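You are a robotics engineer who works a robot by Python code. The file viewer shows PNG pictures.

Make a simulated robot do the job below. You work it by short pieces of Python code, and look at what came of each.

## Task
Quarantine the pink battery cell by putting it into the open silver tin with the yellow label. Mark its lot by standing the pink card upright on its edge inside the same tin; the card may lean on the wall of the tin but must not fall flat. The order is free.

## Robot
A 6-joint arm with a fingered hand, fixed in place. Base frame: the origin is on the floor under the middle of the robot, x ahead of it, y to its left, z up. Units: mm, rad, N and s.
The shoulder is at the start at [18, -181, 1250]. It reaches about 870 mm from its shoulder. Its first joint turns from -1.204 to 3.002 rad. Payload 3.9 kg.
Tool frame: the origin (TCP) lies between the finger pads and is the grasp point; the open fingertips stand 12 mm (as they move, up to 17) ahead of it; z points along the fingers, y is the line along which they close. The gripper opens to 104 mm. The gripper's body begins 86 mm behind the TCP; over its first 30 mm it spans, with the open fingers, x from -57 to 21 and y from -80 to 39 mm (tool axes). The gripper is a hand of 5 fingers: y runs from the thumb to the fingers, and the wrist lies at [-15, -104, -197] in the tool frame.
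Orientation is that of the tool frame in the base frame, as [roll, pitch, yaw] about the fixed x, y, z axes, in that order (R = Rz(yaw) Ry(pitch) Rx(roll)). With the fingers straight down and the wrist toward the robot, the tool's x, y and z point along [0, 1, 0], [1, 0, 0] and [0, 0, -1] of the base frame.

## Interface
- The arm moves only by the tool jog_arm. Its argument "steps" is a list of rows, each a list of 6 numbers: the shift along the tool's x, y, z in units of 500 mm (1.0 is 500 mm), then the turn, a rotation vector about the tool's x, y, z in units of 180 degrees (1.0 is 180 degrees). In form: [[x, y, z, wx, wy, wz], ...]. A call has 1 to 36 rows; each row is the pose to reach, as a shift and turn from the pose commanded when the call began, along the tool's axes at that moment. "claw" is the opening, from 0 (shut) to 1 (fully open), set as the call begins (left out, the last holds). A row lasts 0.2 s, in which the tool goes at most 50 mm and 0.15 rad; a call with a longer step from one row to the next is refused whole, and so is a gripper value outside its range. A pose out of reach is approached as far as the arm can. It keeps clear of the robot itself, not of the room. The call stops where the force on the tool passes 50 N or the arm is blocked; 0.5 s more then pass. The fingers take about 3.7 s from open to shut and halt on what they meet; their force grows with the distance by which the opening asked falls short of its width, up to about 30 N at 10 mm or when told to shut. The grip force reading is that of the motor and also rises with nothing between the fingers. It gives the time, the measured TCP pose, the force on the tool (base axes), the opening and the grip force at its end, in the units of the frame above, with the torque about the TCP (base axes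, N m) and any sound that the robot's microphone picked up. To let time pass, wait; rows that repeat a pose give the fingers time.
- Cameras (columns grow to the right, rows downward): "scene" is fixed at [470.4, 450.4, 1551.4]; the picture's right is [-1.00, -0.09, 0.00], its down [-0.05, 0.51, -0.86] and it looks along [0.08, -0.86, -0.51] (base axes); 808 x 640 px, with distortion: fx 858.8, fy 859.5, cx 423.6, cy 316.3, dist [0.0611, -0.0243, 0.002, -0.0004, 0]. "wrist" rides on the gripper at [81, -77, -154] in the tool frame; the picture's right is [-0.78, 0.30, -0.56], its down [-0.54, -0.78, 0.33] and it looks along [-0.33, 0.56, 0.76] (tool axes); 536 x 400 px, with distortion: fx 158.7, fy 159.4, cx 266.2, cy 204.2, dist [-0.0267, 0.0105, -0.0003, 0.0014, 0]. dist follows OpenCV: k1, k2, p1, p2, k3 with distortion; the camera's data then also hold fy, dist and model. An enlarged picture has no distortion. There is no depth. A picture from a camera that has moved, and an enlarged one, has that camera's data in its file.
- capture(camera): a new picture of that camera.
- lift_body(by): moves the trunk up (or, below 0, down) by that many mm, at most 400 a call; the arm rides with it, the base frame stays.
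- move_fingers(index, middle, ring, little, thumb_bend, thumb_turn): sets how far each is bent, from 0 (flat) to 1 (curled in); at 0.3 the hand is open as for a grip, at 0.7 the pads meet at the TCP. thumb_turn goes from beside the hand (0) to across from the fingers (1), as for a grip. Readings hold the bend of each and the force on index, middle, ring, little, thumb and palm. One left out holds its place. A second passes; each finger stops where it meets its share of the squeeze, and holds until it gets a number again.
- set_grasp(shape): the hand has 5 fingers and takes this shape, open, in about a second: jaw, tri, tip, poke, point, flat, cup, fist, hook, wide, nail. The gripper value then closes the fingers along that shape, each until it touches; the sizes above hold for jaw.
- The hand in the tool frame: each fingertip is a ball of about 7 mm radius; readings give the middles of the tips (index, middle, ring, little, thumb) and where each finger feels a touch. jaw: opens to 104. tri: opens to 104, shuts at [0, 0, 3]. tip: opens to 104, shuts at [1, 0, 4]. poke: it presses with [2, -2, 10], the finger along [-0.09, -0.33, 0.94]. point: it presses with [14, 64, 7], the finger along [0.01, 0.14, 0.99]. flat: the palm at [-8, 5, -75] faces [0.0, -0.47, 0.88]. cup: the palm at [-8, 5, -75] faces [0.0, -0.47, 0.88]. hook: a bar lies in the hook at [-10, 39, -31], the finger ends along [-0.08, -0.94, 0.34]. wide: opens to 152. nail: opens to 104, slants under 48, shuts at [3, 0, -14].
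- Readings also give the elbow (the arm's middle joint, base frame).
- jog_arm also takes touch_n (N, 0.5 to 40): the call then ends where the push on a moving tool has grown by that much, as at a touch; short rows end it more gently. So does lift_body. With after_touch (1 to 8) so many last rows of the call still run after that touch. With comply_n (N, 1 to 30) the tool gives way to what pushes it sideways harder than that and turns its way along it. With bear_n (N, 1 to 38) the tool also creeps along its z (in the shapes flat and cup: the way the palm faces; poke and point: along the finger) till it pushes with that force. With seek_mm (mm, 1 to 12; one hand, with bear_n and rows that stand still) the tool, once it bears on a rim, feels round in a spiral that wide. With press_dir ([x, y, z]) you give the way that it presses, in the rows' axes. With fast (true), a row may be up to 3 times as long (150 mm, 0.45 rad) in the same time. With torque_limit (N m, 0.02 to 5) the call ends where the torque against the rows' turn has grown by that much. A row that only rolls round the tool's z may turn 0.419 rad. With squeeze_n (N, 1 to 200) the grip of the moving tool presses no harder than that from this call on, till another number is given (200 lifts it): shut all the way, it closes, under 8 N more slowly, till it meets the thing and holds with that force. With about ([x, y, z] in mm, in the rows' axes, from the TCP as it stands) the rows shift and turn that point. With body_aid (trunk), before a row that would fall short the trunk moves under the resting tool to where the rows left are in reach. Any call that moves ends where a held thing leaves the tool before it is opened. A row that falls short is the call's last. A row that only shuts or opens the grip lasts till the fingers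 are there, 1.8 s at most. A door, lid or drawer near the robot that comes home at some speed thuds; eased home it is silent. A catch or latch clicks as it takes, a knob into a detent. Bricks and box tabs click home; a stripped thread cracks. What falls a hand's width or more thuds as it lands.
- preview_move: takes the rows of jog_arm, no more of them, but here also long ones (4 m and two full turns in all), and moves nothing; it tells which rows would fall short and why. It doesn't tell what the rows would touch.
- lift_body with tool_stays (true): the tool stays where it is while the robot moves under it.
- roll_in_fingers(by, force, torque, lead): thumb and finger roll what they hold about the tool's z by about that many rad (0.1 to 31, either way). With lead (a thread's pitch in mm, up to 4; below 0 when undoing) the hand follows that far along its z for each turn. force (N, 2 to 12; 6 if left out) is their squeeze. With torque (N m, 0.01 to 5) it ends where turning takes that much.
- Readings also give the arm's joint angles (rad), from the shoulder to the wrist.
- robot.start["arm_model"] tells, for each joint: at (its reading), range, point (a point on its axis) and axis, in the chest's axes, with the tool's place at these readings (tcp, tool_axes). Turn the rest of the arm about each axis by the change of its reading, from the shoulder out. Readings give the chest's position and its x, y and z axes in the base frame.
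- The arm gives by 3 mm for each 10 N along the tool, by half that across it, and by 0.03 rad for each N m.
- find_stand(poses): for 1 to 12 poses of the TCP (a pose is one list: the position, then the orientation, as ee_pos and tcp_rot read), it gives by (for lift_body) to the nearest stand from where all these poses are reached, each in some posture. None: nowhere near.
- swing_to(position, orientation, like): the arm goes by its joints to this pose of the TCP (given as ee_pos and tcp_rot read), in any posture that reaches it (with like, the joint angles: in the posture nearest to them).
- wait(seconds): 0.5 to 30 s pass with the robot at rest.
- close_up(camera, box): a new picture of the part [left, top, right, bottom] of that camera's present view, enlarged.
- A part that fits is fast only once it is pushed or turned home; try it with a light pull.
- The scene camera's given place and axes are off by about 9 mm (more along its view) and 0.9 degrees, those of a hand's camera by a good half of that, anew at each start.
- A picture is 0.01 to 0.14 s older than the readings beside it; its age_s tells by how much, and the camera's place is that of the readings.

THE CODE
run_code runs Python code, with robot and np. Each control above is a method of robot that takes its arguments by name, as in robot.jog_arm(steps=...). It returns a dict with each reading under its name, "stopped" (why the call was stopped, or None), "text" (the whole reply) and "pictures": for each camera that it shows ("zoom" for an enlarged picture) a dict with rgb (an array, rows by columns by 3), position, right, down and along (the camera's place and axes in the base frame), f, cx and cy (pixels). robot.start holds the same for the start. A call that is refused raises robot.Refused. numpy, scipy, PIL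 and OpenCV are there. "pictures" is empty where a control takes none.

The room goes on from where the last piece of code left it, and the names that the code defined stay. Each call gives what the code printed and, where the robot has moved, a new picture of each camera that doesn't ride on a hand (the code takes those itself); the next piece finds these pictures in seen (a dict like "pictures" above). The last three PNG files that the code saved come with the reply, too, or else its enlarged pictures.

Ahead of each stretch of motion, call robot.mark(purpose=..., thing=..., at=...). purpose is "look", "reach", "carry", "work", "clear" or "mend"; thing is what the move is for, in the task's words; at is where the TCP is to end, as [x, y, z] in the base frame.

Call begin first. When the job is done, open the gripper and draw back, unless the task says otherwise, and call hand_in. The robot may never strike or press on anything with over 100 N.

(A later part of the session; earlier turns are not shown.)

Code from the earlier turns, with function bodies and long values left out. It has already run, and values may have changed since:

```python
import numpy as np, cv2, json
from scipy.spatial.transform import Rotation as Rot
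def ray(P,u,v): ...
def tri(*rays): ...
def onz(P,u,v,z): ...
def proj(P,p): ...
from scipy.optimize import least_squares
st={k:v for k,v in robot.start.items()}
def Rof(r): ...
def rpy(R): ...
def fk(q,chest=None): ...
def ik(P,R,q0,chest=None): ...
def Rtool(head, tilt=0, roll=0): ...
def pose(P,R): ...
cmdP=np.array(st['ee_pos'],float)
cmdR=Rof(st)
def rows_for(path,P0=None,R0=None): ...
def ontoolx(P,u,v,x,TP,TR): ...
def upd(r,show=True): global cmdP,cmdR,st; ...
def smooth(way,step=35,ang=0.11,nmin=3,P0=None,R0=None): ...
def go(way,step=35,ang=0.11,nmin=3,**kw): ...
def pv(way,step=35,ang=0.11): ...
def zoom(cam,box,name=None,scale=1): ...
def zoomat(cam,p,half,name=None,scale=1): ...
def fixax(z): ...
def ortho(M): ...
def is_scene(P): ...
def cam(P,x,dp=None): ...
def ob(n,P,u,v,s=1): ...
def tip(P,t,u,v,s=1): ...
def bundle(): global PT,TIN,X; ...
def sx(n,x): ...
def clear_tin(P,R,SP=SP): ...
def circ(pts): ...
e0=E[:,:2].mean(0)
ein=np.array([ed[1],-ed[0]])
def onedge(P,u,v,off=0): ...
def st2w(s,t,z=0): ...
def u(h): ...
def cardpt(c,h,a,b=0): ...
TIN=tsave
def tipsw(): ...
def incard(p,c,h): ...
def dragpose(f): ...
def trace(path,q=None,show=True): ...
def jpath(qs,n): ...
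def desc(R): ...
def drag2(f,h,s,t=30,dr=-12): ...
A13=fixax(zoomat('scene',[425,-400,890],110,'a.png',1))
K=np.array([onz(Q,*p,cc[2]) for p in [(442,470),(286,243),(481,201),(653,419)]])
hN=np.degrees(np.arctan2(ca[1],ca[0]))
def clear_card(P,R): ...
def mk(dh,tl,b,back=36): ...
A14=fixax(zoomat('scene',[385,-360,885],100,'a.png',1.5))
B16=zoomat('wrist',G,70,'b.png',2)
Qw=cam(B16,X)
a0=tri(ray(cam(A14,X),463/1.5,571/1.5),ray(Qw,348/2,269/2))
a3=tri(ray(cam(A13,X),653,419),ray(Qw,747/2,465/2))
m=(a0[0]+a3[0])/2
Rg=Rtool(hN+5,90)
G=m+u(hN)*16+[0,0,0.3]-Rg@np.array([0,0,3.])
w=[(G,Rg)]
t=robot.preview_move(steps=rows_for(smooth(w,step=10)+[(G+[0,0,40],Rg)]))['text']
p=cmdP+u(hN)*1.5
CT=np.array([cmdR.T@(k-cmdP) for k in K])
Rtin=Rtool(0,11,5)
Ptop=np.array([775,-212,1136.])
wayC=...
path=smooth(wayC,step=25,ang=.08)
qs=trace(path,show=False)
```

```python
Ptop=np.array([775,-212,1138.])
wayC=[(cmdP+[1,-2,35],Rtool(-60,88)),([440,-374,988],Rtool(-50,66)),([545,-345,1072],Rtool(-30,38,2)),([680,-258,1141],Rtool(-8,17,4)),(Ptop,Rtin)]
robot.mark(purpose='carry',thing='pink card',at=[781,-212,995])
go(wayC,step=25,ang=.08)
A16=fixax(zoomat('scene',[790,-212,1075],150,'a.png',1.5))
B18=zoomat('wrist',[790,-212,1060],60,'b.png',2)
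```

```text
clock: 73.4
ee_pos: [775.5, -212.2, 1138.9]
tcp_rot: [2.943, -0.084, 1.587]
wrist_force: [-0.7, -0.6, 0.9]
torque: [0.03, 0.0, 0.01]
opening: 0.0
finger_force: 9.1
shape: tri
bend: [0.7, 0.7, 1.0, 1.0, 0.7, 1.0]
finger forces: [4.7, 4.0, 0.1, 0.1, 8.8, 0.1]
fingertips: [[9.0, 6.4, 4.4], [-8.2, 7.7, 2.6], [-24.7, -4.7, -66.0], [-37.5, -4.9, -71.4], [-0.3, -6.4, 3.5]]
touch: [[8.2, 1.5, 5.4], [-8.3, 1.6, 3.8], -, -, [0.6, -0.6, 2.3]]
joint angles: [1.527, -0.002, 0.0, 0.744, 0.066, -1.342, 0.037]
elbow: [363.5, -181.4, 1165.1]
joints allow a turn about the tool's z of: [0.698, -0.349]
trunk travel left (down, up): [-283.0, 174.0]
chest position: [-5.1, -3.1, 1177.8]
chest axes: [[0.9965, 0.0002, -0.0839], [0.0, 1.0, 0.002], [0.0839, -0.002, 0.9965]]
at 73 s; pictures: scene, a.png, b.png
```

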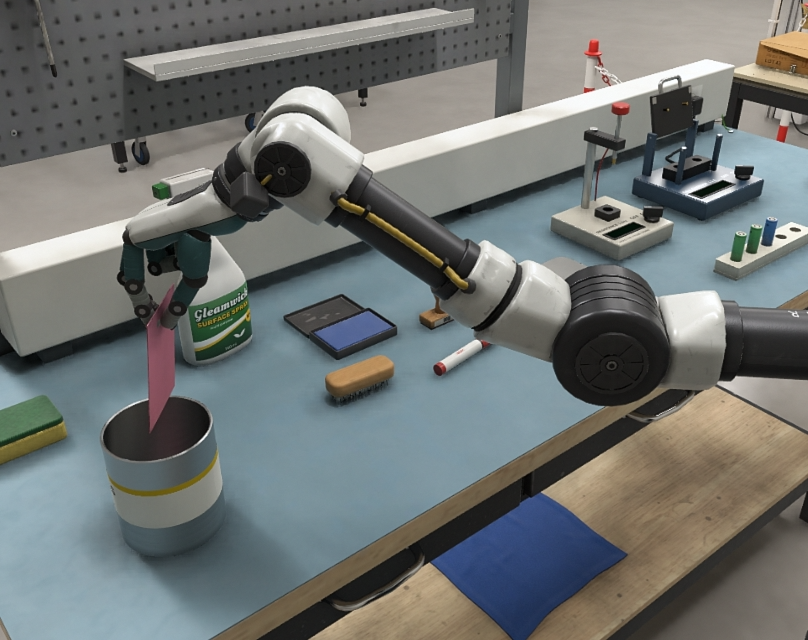

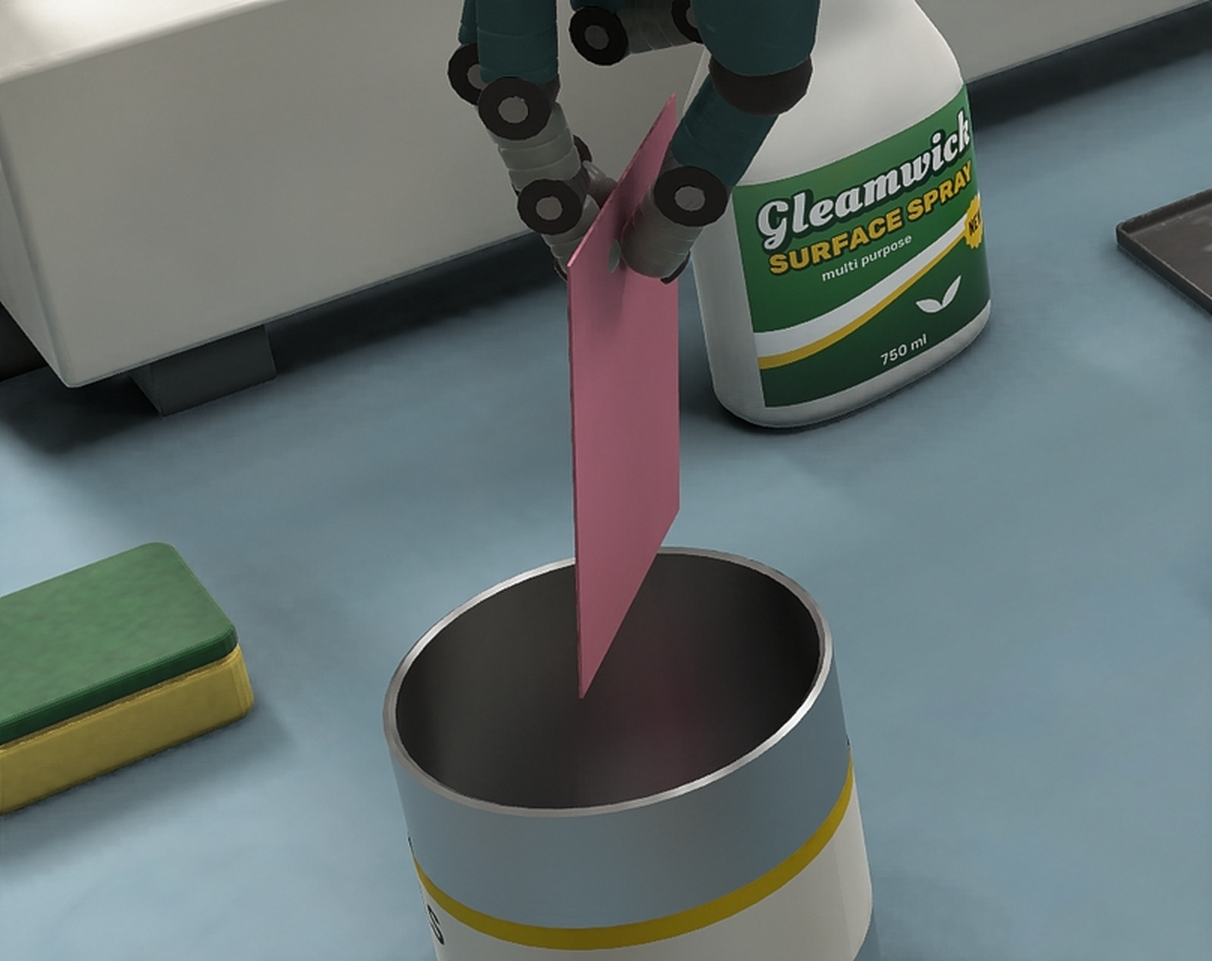

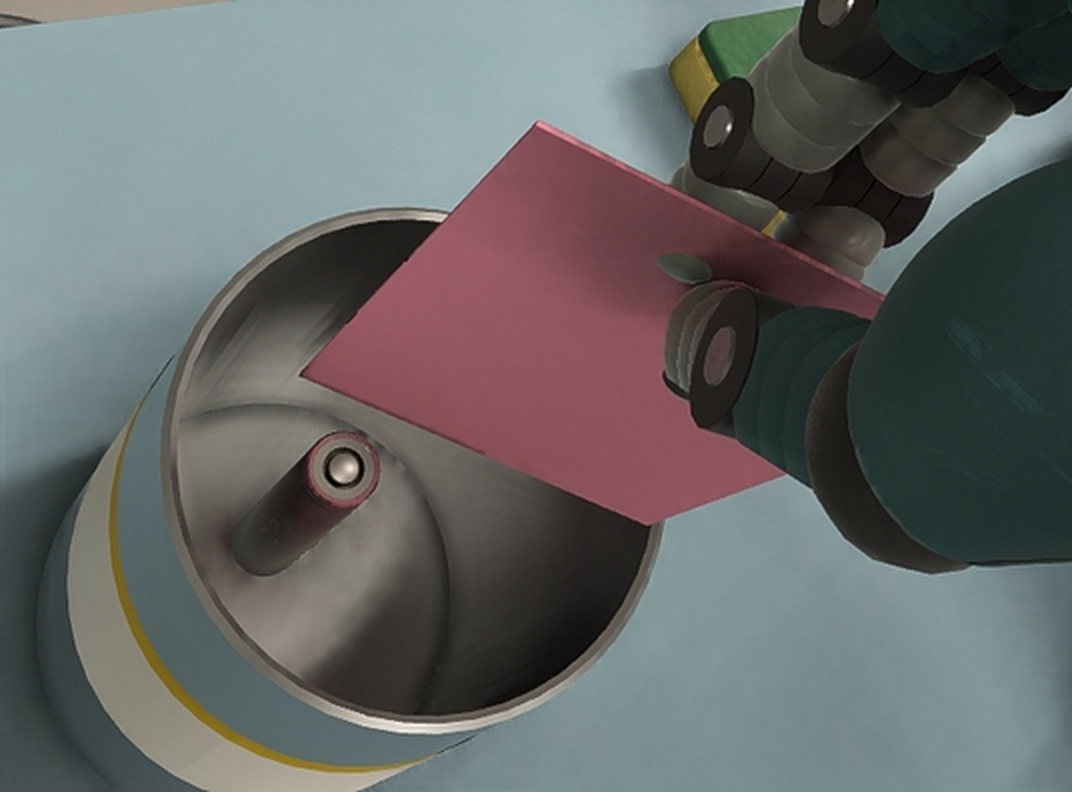

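```python
Qs,Qw=cam(A16,X),cam(B18,X)
CM=np.array([[38,0,-63.5],[38,0,63.5],[-38,0,63.5],[-38,0,-63.5]])*[75.8/76,1,126.5/127]
def fitcard(obs,P0,R0):
    def f(v):
        W=v[:3]+CM@(Rot.from_rotvec(v[3:]).as_matrix()@R0).T
        return np.concatenate([np.cross(W[i]-o,d) for i,(o,d) in obs])
    s=least_squares(f,np.r_[P0,0,0,0]);R=Rot.from_rotvec(s.x[3:]).as_matrix()@R0
    print('res',abs(s.fun).max());return s.x[:3],R,s.x[:3]+CM@R.T
obs=[(0,ray(Qs,569/1.5,265/1.5)),(1,ray(Qs,582/1.5,698/1.5)),(2,ray(Qs,679/1.5,509/1.5)),(3,ray(Qs,674/1.5,93/1.5)),(0,ray(Qw,539/2,121/2)),(1,ray(Qw,300/2,374/2)),(2,ray(Qw,649/2,525/2))]
cP,cR,cW=fitcard(obs,cmdP+[10,0,-50],cmdR);print(cW)
CT=(cW-cmdP)@cmdR;print(CT);Rct=cmdR.T@cR
print('cell',onz(Qw,343/2,467/2,947.5),onz(Qw,265/2,543/2,882.5))
print('inner',circ(np.array([onz(Qw,p[0]/2,p[1]/2,1005) for p in [(400,220),(300,242),(215,320),(174,450),(200,570),(290,675),(420,716),(540,688),(620,610)]])))
for lean in (5,6,7,8):
    R=Rtool(0,lean)@Rct.T;foot=np.array([795.5,-212,882.8]);P=foot-R@CT[1:3].mean(0)
    print(lean,P,desc(R),robot.preview_move(steps=rows_for([(P+[-3,0,90],R),(P+[0,0,50],R),(P,R)]))['text'][:100])
```

```text
res 0.264446149015896
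[[ 772.28 -174.27 1151.65]
 [ 791.1  -177.01 1026.59]
 [ 793.31 -252.76 1028.58]
 [ 774.5  -250.01 1153.64]]
[[ 38.91  -0.67  -9.84]
 [ 25.38  -6.81 115.78]
 [-49.95  -4.2  107.79]
 [-36.42   1.94 -17.83]]
cell [ 812.61 -205.59  947.5 ] [ 812.49 -205.99  882.5 ]
inner (array([ 800.43, -211.54]), np.float64(51.83298361928192))
5 [ 785.74 -211.76  994.97] tilt 10 zhead 37 xz 0.11 every row is in reach
fingertips at the last pose, as now bent (base frame): [[791.0, -204.0, 993.0]
6 [ 783.78 -211.76  994.78] tilt 11 zhead 34 xz 0.11 every row is in reach
fingertips at the last pose, as now bent (base frame): [[789.0, -204.0, 993.0]
7 [ 781.83 -211.76  994.56] tilt 12 zhead 31 xz 0.11 every row is in reach
fingertips at the last pose, as now bent (base frame): [[787.0, -204.0, 992.0]
8 [ 779.88 -211.76  994.31] tilt 13 zhead 29 xz 0.11 every row is in reach
fingertips at the last pose, as now bent (base frame): [[785.0, -204.0, 992.0]
at 73 s; pictures: scene
```

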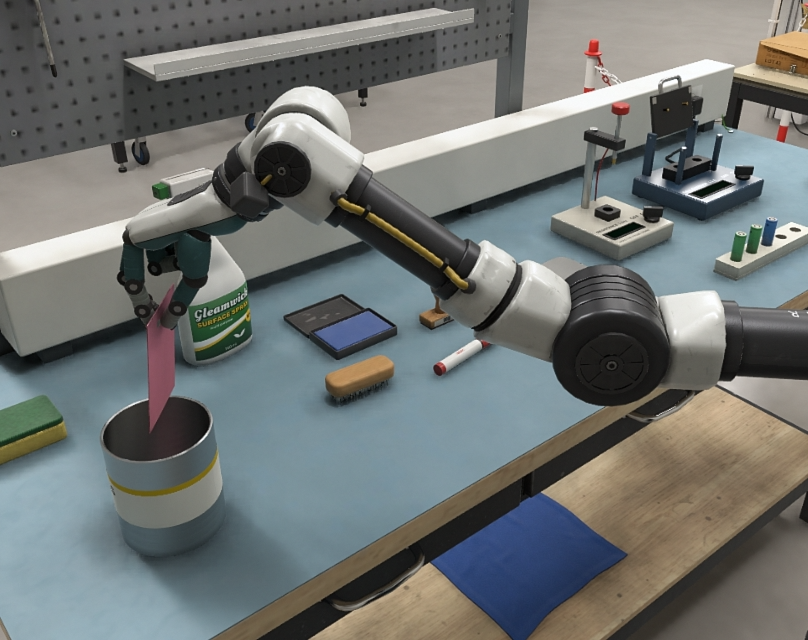

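```python
def cardpose(foot,lean):
    R=Rtool(0,lean)@Rct.T;return np.array(foot,float)-R@CT[1:3].mean(0),R
Pf,Rf=cardpose([796,-211.8,882.8],4.2)
way=[cardpose([793,-211.8,1000],7),cardpose([793,-211.8,945],5),cardpose([795,-211.8,892],4.2)]
t=robot.preview_move(steps=rows_for(smooth(way,step=14)+[(Pf,Rf)]))['text'];print(Pf,t[:100])
if t.startswith('every'):
    robot.mark(purpose='carry',thing='pink card',at=Pf.tolist())
    go(way,step=14)
    A17=fixax(zoomat('scene',[795,-212,1005],90,'a.png',1.5))
    B19=zoomat('wrist',[790,-212,1000],80,'b.png',2)
    print(cmdP+CT@cmdR.T)
```

```text
[ 787.8  -211.56  995.1 ] every row is in reach
fingertips at the last pose, as now bent (base frame): [[793.0, -203.0, 993.0]
clock: 76.1
ee_pos: [785.3, -212.0, 1004.1]
tcp_rot: [3.022, -0.114, 1.549]
wrist_force: [0.6, 0.0, 0.9]
torque: [0.0, 0.04, -0.02]
opening: 0.0
finger_force: 8.5
shape: tri
bend: [0.7, 0.7, 1.0, 1.0, 0.7, 1.0]
finger forces: [4.8, 4.0, 0.0, 0.0, 8.7, 0.1]
fingertips: [[9.0, 6.4, 4.4], [-8.2, 7.7, 2.6], [-24.7, -4.7, -66.0], [-37.5, -4.9, -71.4], [-0.3, -6.4, 3.5]]
touch: [[8.8, 1.7, 3.5], [-9.2, 1.2, 2.8], -, -, [0.2, -1.1, 2.7]]
joint angles: [1.375, 0.0, 0.0, 0.632, 0.072, -1.154, 0.065]
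elbow: [356.5, -178.7, 1111.1]
joints allow a turn about the tool's z of: [0.524, -0.349]
trunk travel left (down, up): [-283.0, 174.0]
chest position: [-5.0, -3.1, 1177.8]
chest axes: [[0.9965, 0.0002, -0.0839], [0.0, 1.0, 0.002], [0.0839, -0.002, 0.9965]]
[[ 784.28 -174.41 1018.16]
 [ 793.19 -173.78  891.97]
 [ 793.17 -249.58  891.59]
 [ 784.26 -250.21 1017.78]]
at 76 s; pictures: scene, a.png, b.png
```

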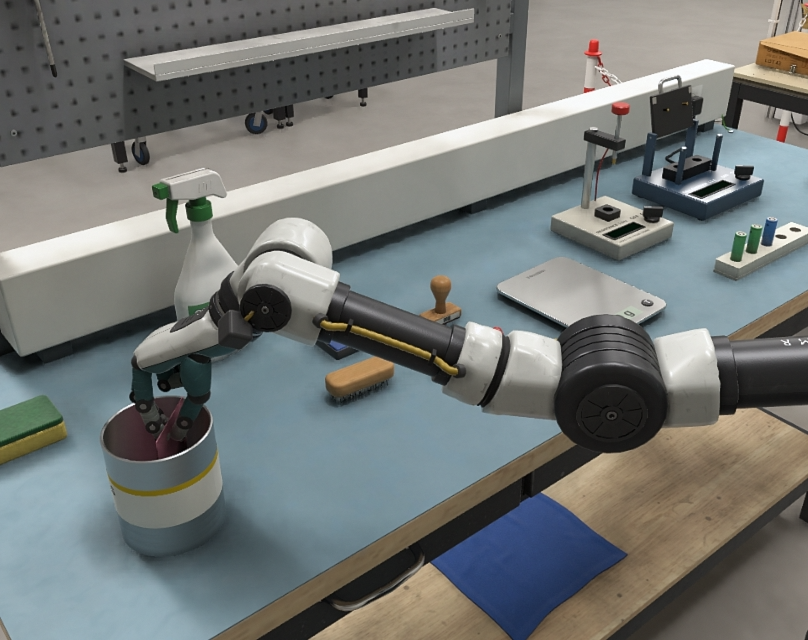

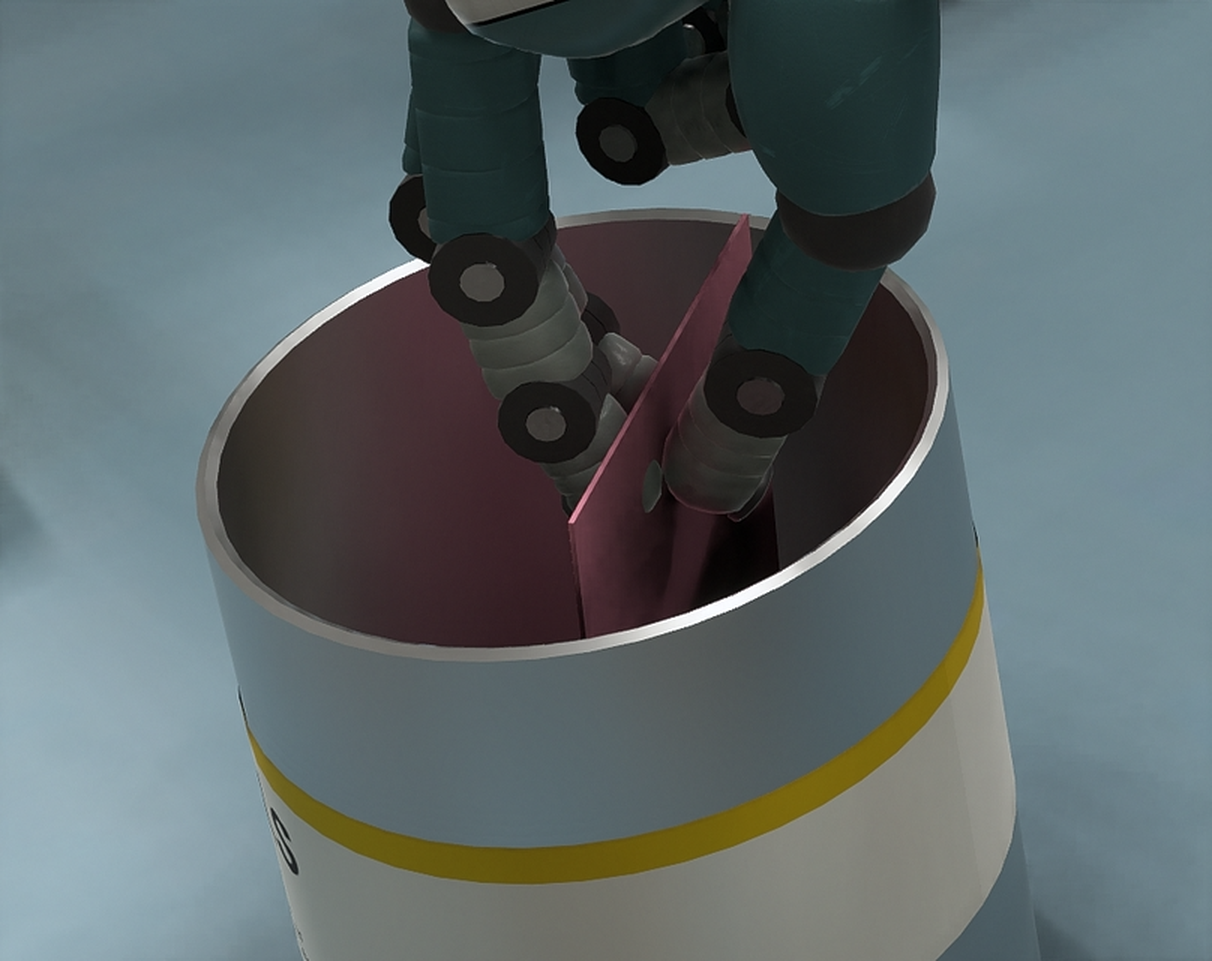

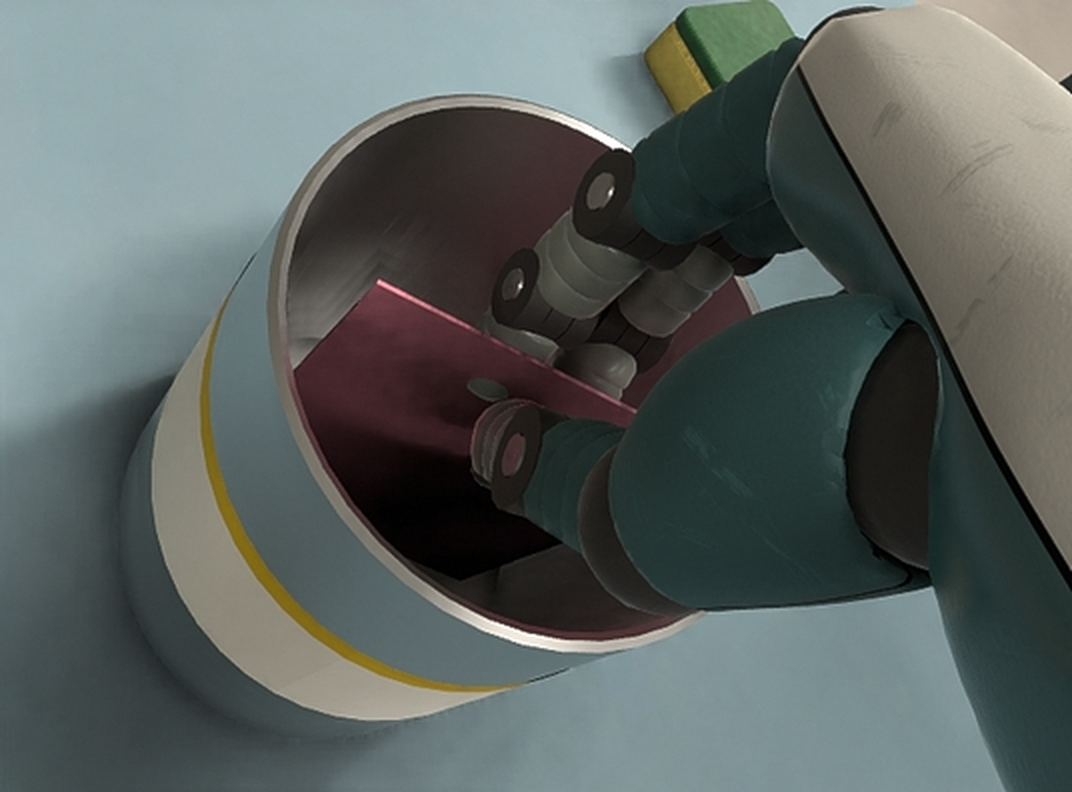

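```python
p=cmdP.copy()
path=[(p+[min(2.5,d*.5),0,-d],Rf) for d in (2,4,6,7.2,8.2,9.2,10.2,11.2,12)]
robot.mark(purpose='carry',thing='pink card',at=Pf.tolist())
upd(robot.jog_arm(steps=rows_for(path),touch_n=1.8))
print(cmdP+CT@cmdR.T)
A18=fixax(zoomat('scene',[795,-212,1005],90,'a.png',1))
B20=zoomat('wrist',[790,-212,1000],80,'b.png',2)
```

```text
clock: 78.1
ee_pos: [786.7, -212.6, 996.6]
tcp_rot: [3.021, -0.105, 1.548]
wrist_force: [0.5, 0.2, 0.0]
torque: [0.03, 0.04, -0.01]
opening: 0.0
finger_force: 9.2
shape: tri
bend: [0.7, 0.7, 1.0, 1.0, 0.7, 1.0]
finger forces: [4.7, 3.9, 0.0, 0.1, 8.3, 0.1]
fingertips: [[9.0, 6.4, 4.4], [-8.2, 7.7, 2.6], [-24.7, -4.7, -66.0], [-37.5, -4.9, -71.4], [-0.3, -6.4, 3.5]]
touch: [[9.3, 1.1, 3.9], [-8.8, 1.9, 2.2], -, -, [0.6, -1.4, 2.9]]
joint angles: [1.379, -0.002, 0.0, 0.6, 0.065, -1.126, 0.061]
elbow: [358.4, -180.8, 1114.6]
joints allow a turn about the tool's z of: [0.524, -0.175]
trunk travel left (down, up): [-283.0, 174.0]
chest position: [-5.2, -3.1, 1177.8]
chest axes: [[0.9965, 0.0002, -0.0838], [0.0, 1.0, 0.002], [0.0838, -0.002, 0.9965]]
stopped in row 7: the force on the tool changed by as much as was asked; the commanded pose now lies on the row's line, as far along as the tool got
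[[ 785.71 -174.89 1010.32]
 [ 794.72 -175.4   884.14]
 [ 794.62 -251.2   884.44]
 [ 785.61 -250.68 1010.62]]
at 78 s; pictures: scene, a.png, b.png
```

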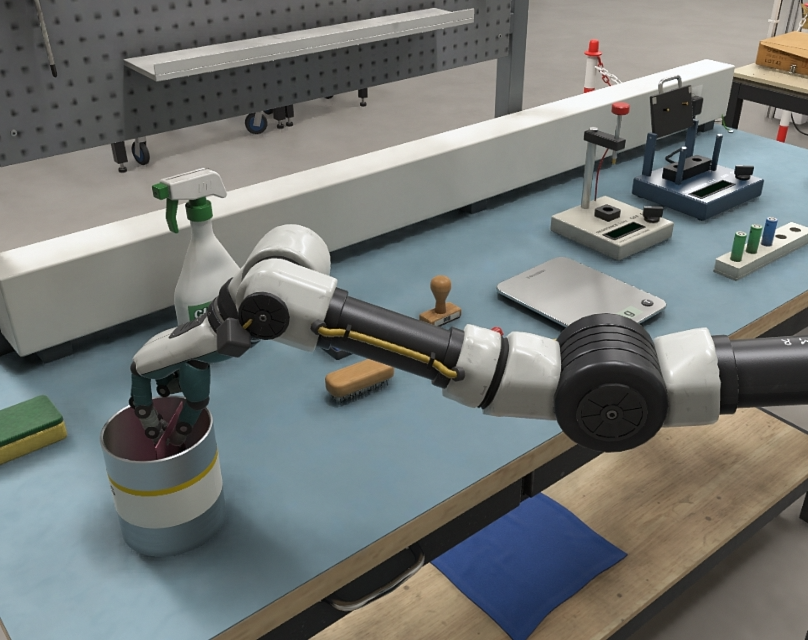

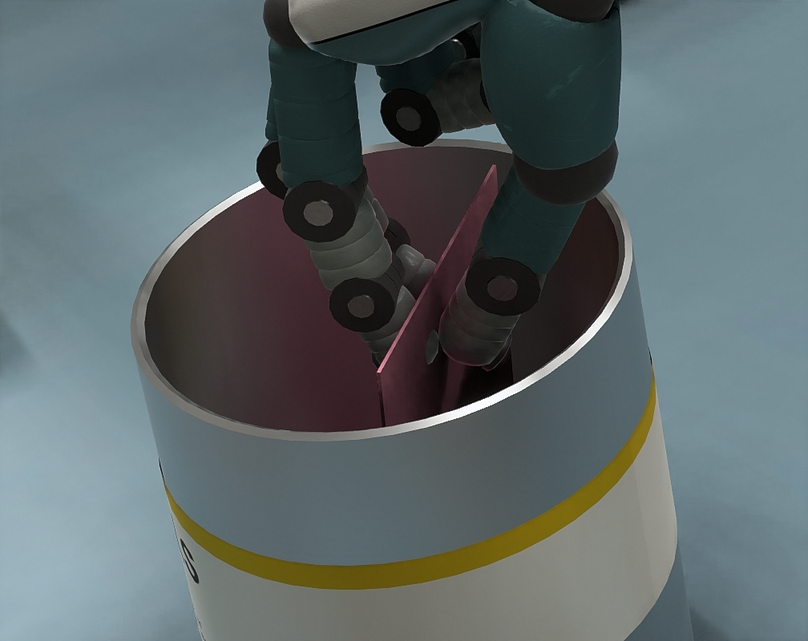

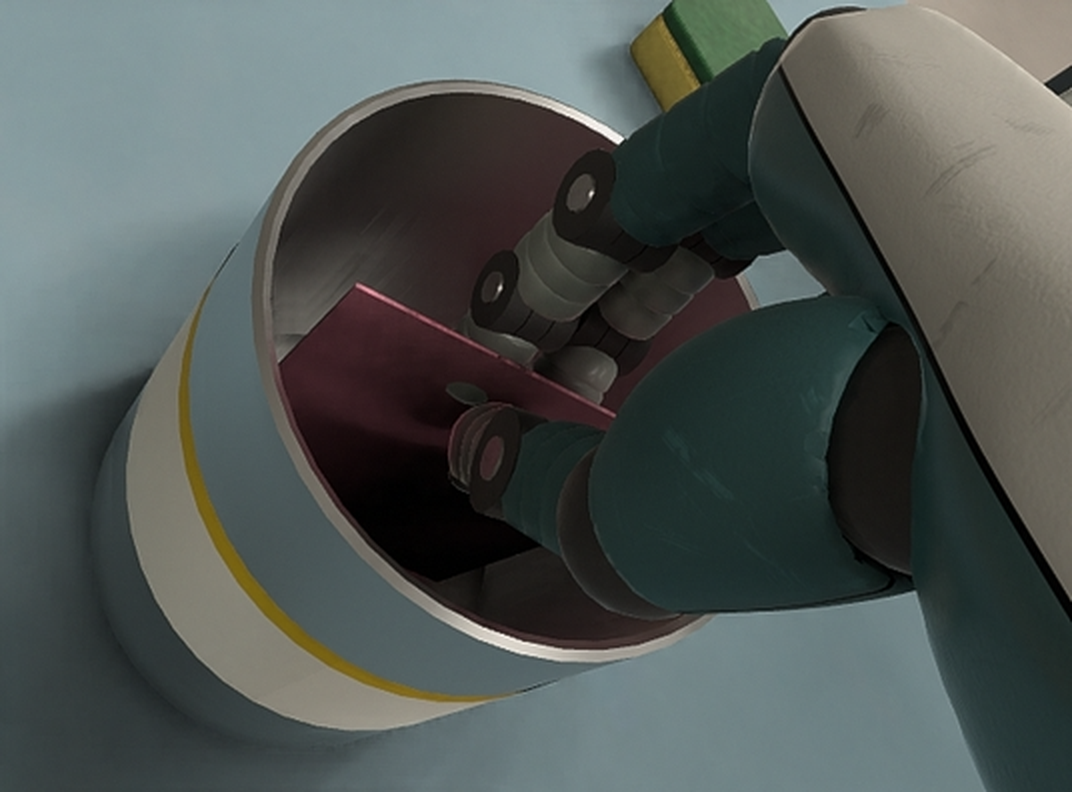

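```python
robot.mark(purpose='clear',thing='pink card',at=[770,-225,1140])
upd(robot.jog_arm(steps=[[0]*6],claw=0.125))
A19=fixax(zoomat('scene',[795,-212,1005],90,'a.png',1))
B21=zoomat('wrist',[790,-212,1000],80,'b.png',2)
```

```text
clock: 79.5
ee_pos: [786.7, -212.6, 996.3]
tcp_rot: [3.021, -0.105, 1.548]
wrist_force: [-0.4, 0.5, 0.2]
mean force: [-0.03, -0.28, 0.56]
torque: [-0.01, 0.03, 0.01]
opening: 13.7
finger_force: 0.0
shape: tri
bend: [0.65, 0.65, 0.96, 0.97, 0.65, 1.0]
finger forces: [0.1, 0.1, 0.0, 0.0, 0.1, 0.0]
fingertips: [[8.4, 14.3, 4.4], [-9.0, 14.5, 3.1], [-25.5, -6.9, -57.5], [-37.8, -7.1, -62.8], [-0.4, -15.4, 3.2]]
joint angles: [1.377, -0.002, 0.0, 0.602, 0.065, -1.126, 0.061]
elbow: [358.4, -180.8, 1114.6]
joints allow a turn about the tool's z of: [0.524, -0.175]
trunk travel left (down, up): [-283.0, 174.0]
chest position: [-5.1, -3.1, 1177.8]
chest axes: [[0.9965, 0.0002, -0.0839], [0.0, 1.0, 0.002], [0.0839, -0.002, 0.9965]]
at 79 s; pictures: scene, a.png, b.png
```

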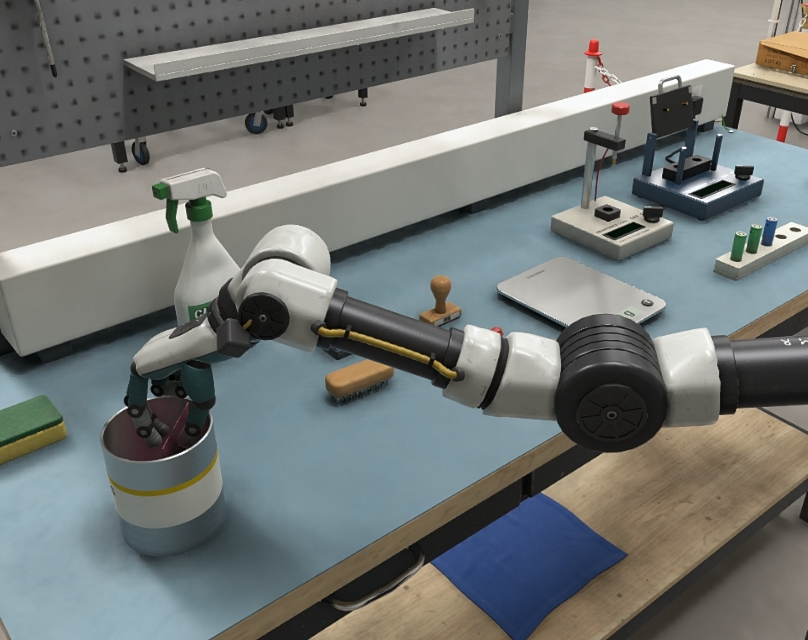

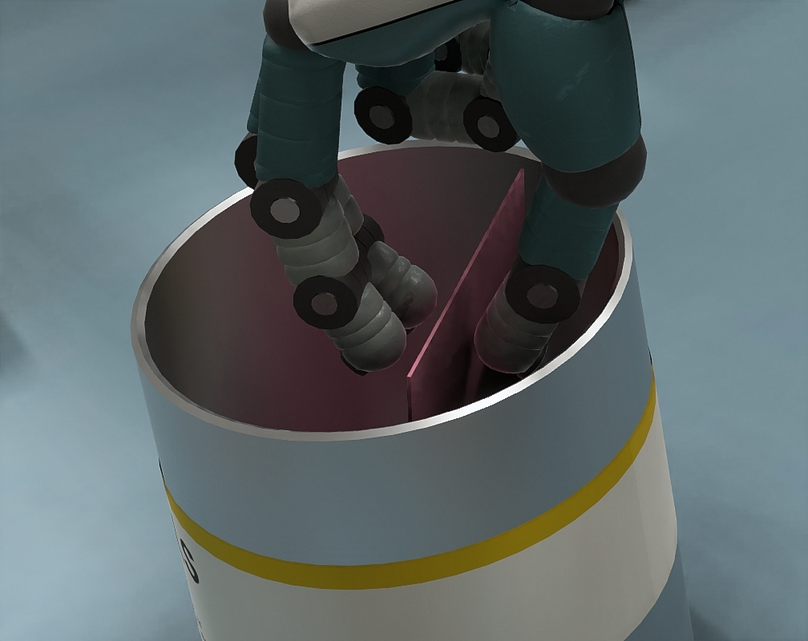

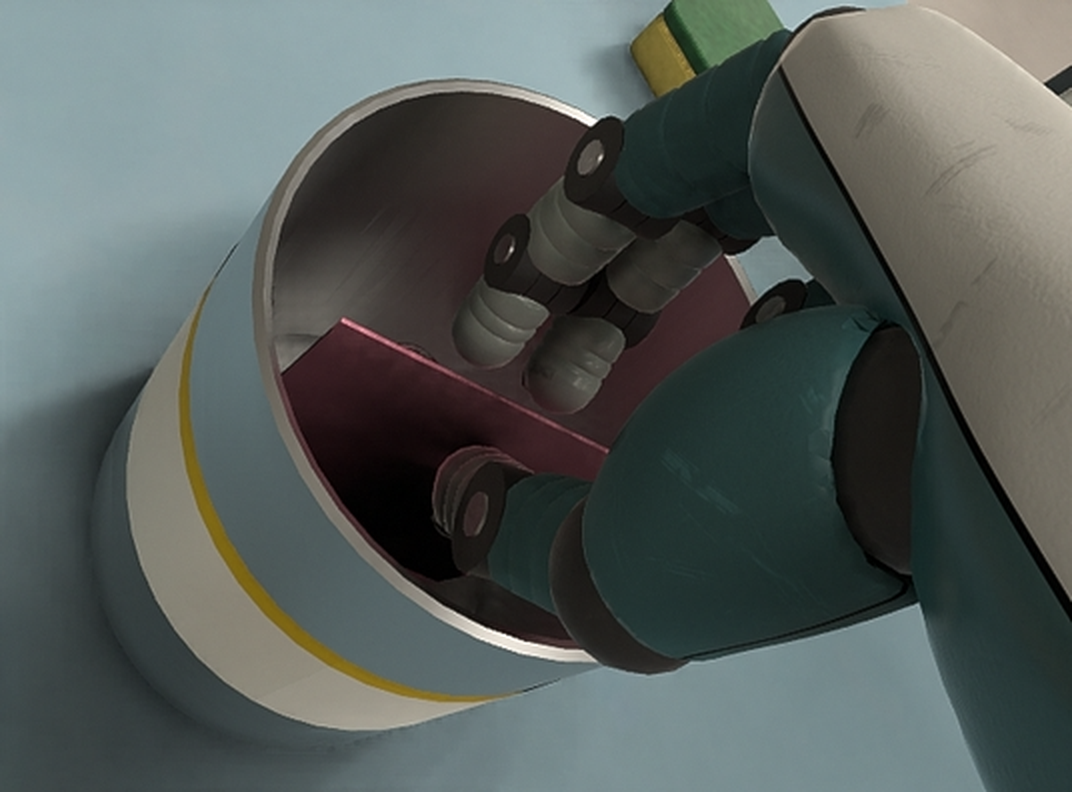

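```python
p=cmdP.copy();R=cmdR.copy()
Pend=np.array([765,-250,1170.])
robot.mark(purpose='clear',thing='pink card',at=Pend.tolist())
path=[(p+[dx,0,dz],R) for dx,dz in [(0,2),(0,5),(-.7,9),(-2,13),(-3.5,16),(-4.5,19),(-5.5,22),(-6,25),(-6.5,29),(-7,36),(-8,48)]]
upd(robot.jog_arm(steps=rows_for(path)),False)
B22=zoomat('wrist',[795,-212,990],65,'a.png',2)
go([(Pend,Rtool(0,13))],step=14,claw=1.0)
A20=fixax(zoomat('scene',[795,-212,975],110,'b.png',1))
B23=zoomat('wrist',[797,-212,975],40,'c.png',2)
```

```text
clock: 85.0
ee_pos: [764.1, -249.7, 1170.0]
tcp_rot: [2.916, -0.001, 1.571]
wrist_force: [0.1, -0.2, 0.0]
torque: [-0.02, 0.0, 0.01]
opening: 101.8
finger_force: 0.1
shape: tri
bend: [0.31, 0.3, 0.95, 0.96, 0.3, 0.97]
finger forces: [0.1, 0.1, 0.1, 0.0, 0.0, 0.0]
fingertips: [[9.6, 60.3, 3.4], [-9.4, 58.8, 3.3], [-25.3, -7.2, -56.2], [-35.5, -7.7, -61.5], [-0.2, -60.3, 2.7]]
joint angles: [1.55, 0.035, 0.0, 0.796, 0.028, -1.389, -0.024]
elbow: [363.6, -194.0, 1169.4]
joints allow a turn about the tool's z of: [0.873, -0.524]
trunk travel left (down, up): [-283.0, 174.0]
chest position: [-5.2, -3.3, 1177.8]
chest axes: [[0.9965, 0.0002, -0.0838], [0.0, 1.0, 0.0022], [0.0838, -0.0022, 0.9965]]
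at 85 s; pictures: scene, a.png, b.png, c.png
```

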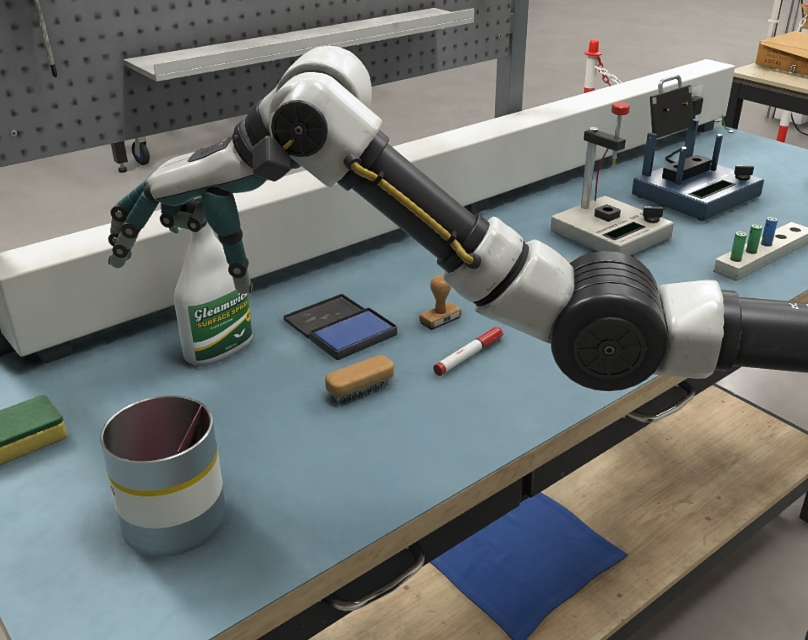

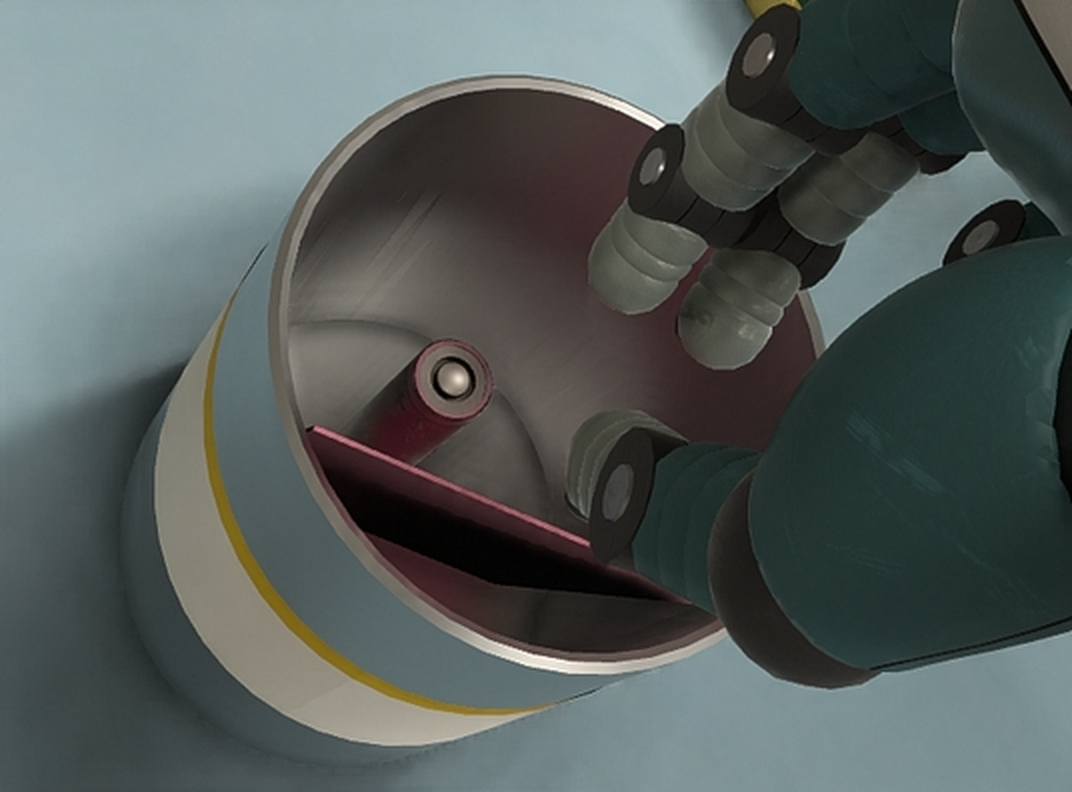

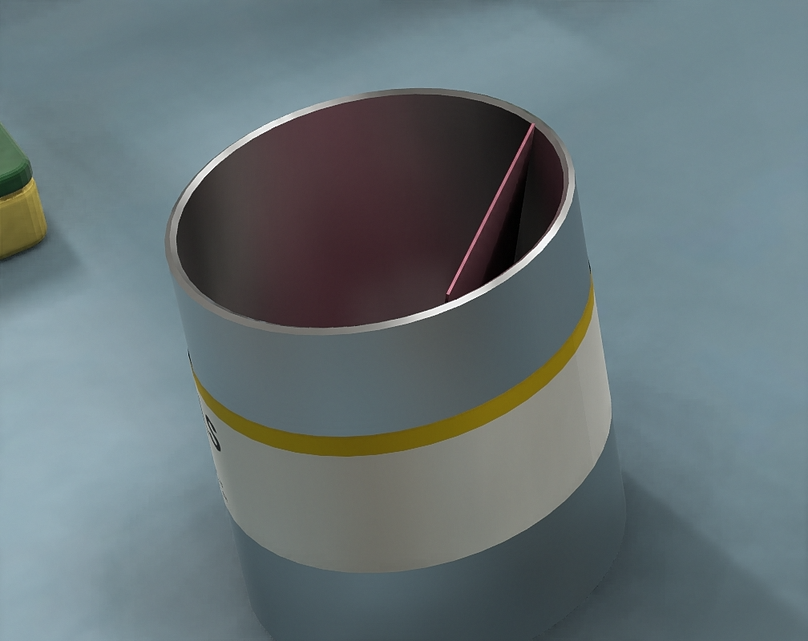

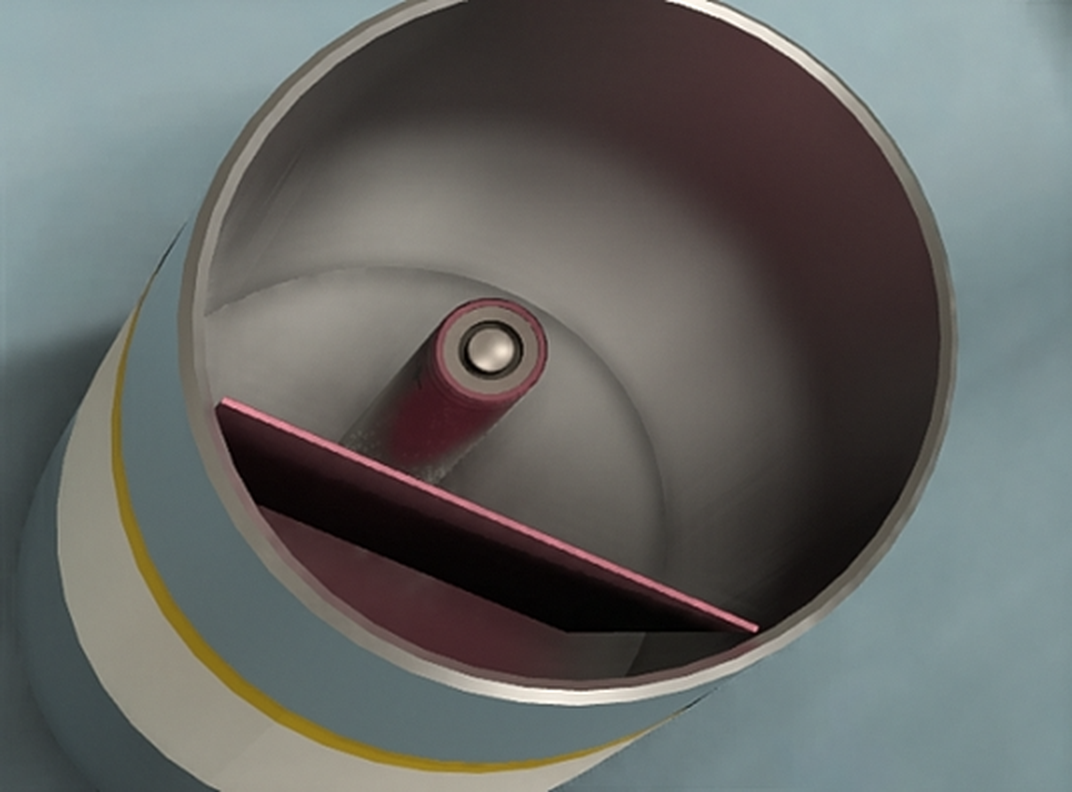

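```python
Qs,Qw=cam(A20,X),cam(B23,X)
obs=[(0,ray(Qs,448,294)),(3,ray(Qs,534,123)),(0,ray(Qw,223/2,401/2)),(3,ray(Qw,758/2,629/2)),(2,ray(Qw,567/2,632/2)),(2,ray(cam(B22,X),497/2,585/2))]
cP,cR,cW=fitcard(obs,np.array([780,-212,945.]),Rtool(0,13));print(cW,'lean',np.degrees(np.arccos(-cR[2,2])))
print('cell',onz(Qw,491/2,350/2,947.5))
```

```text
res 0.7942459816925691
[[ 765.61 -173.75 1008.45]
 [ 797.24 -173.74  885.97]
 [ 798.22 -249.54  886.22]
 [ 766.59 -249.54 1008.7 ]] lean 14.47915120572921
cell [ 813.34 -205.31  947.5 ]
at 85 s; pictures: none, as the robot has not moved
```

Request:
hand_in()

```text
Handed in.
```

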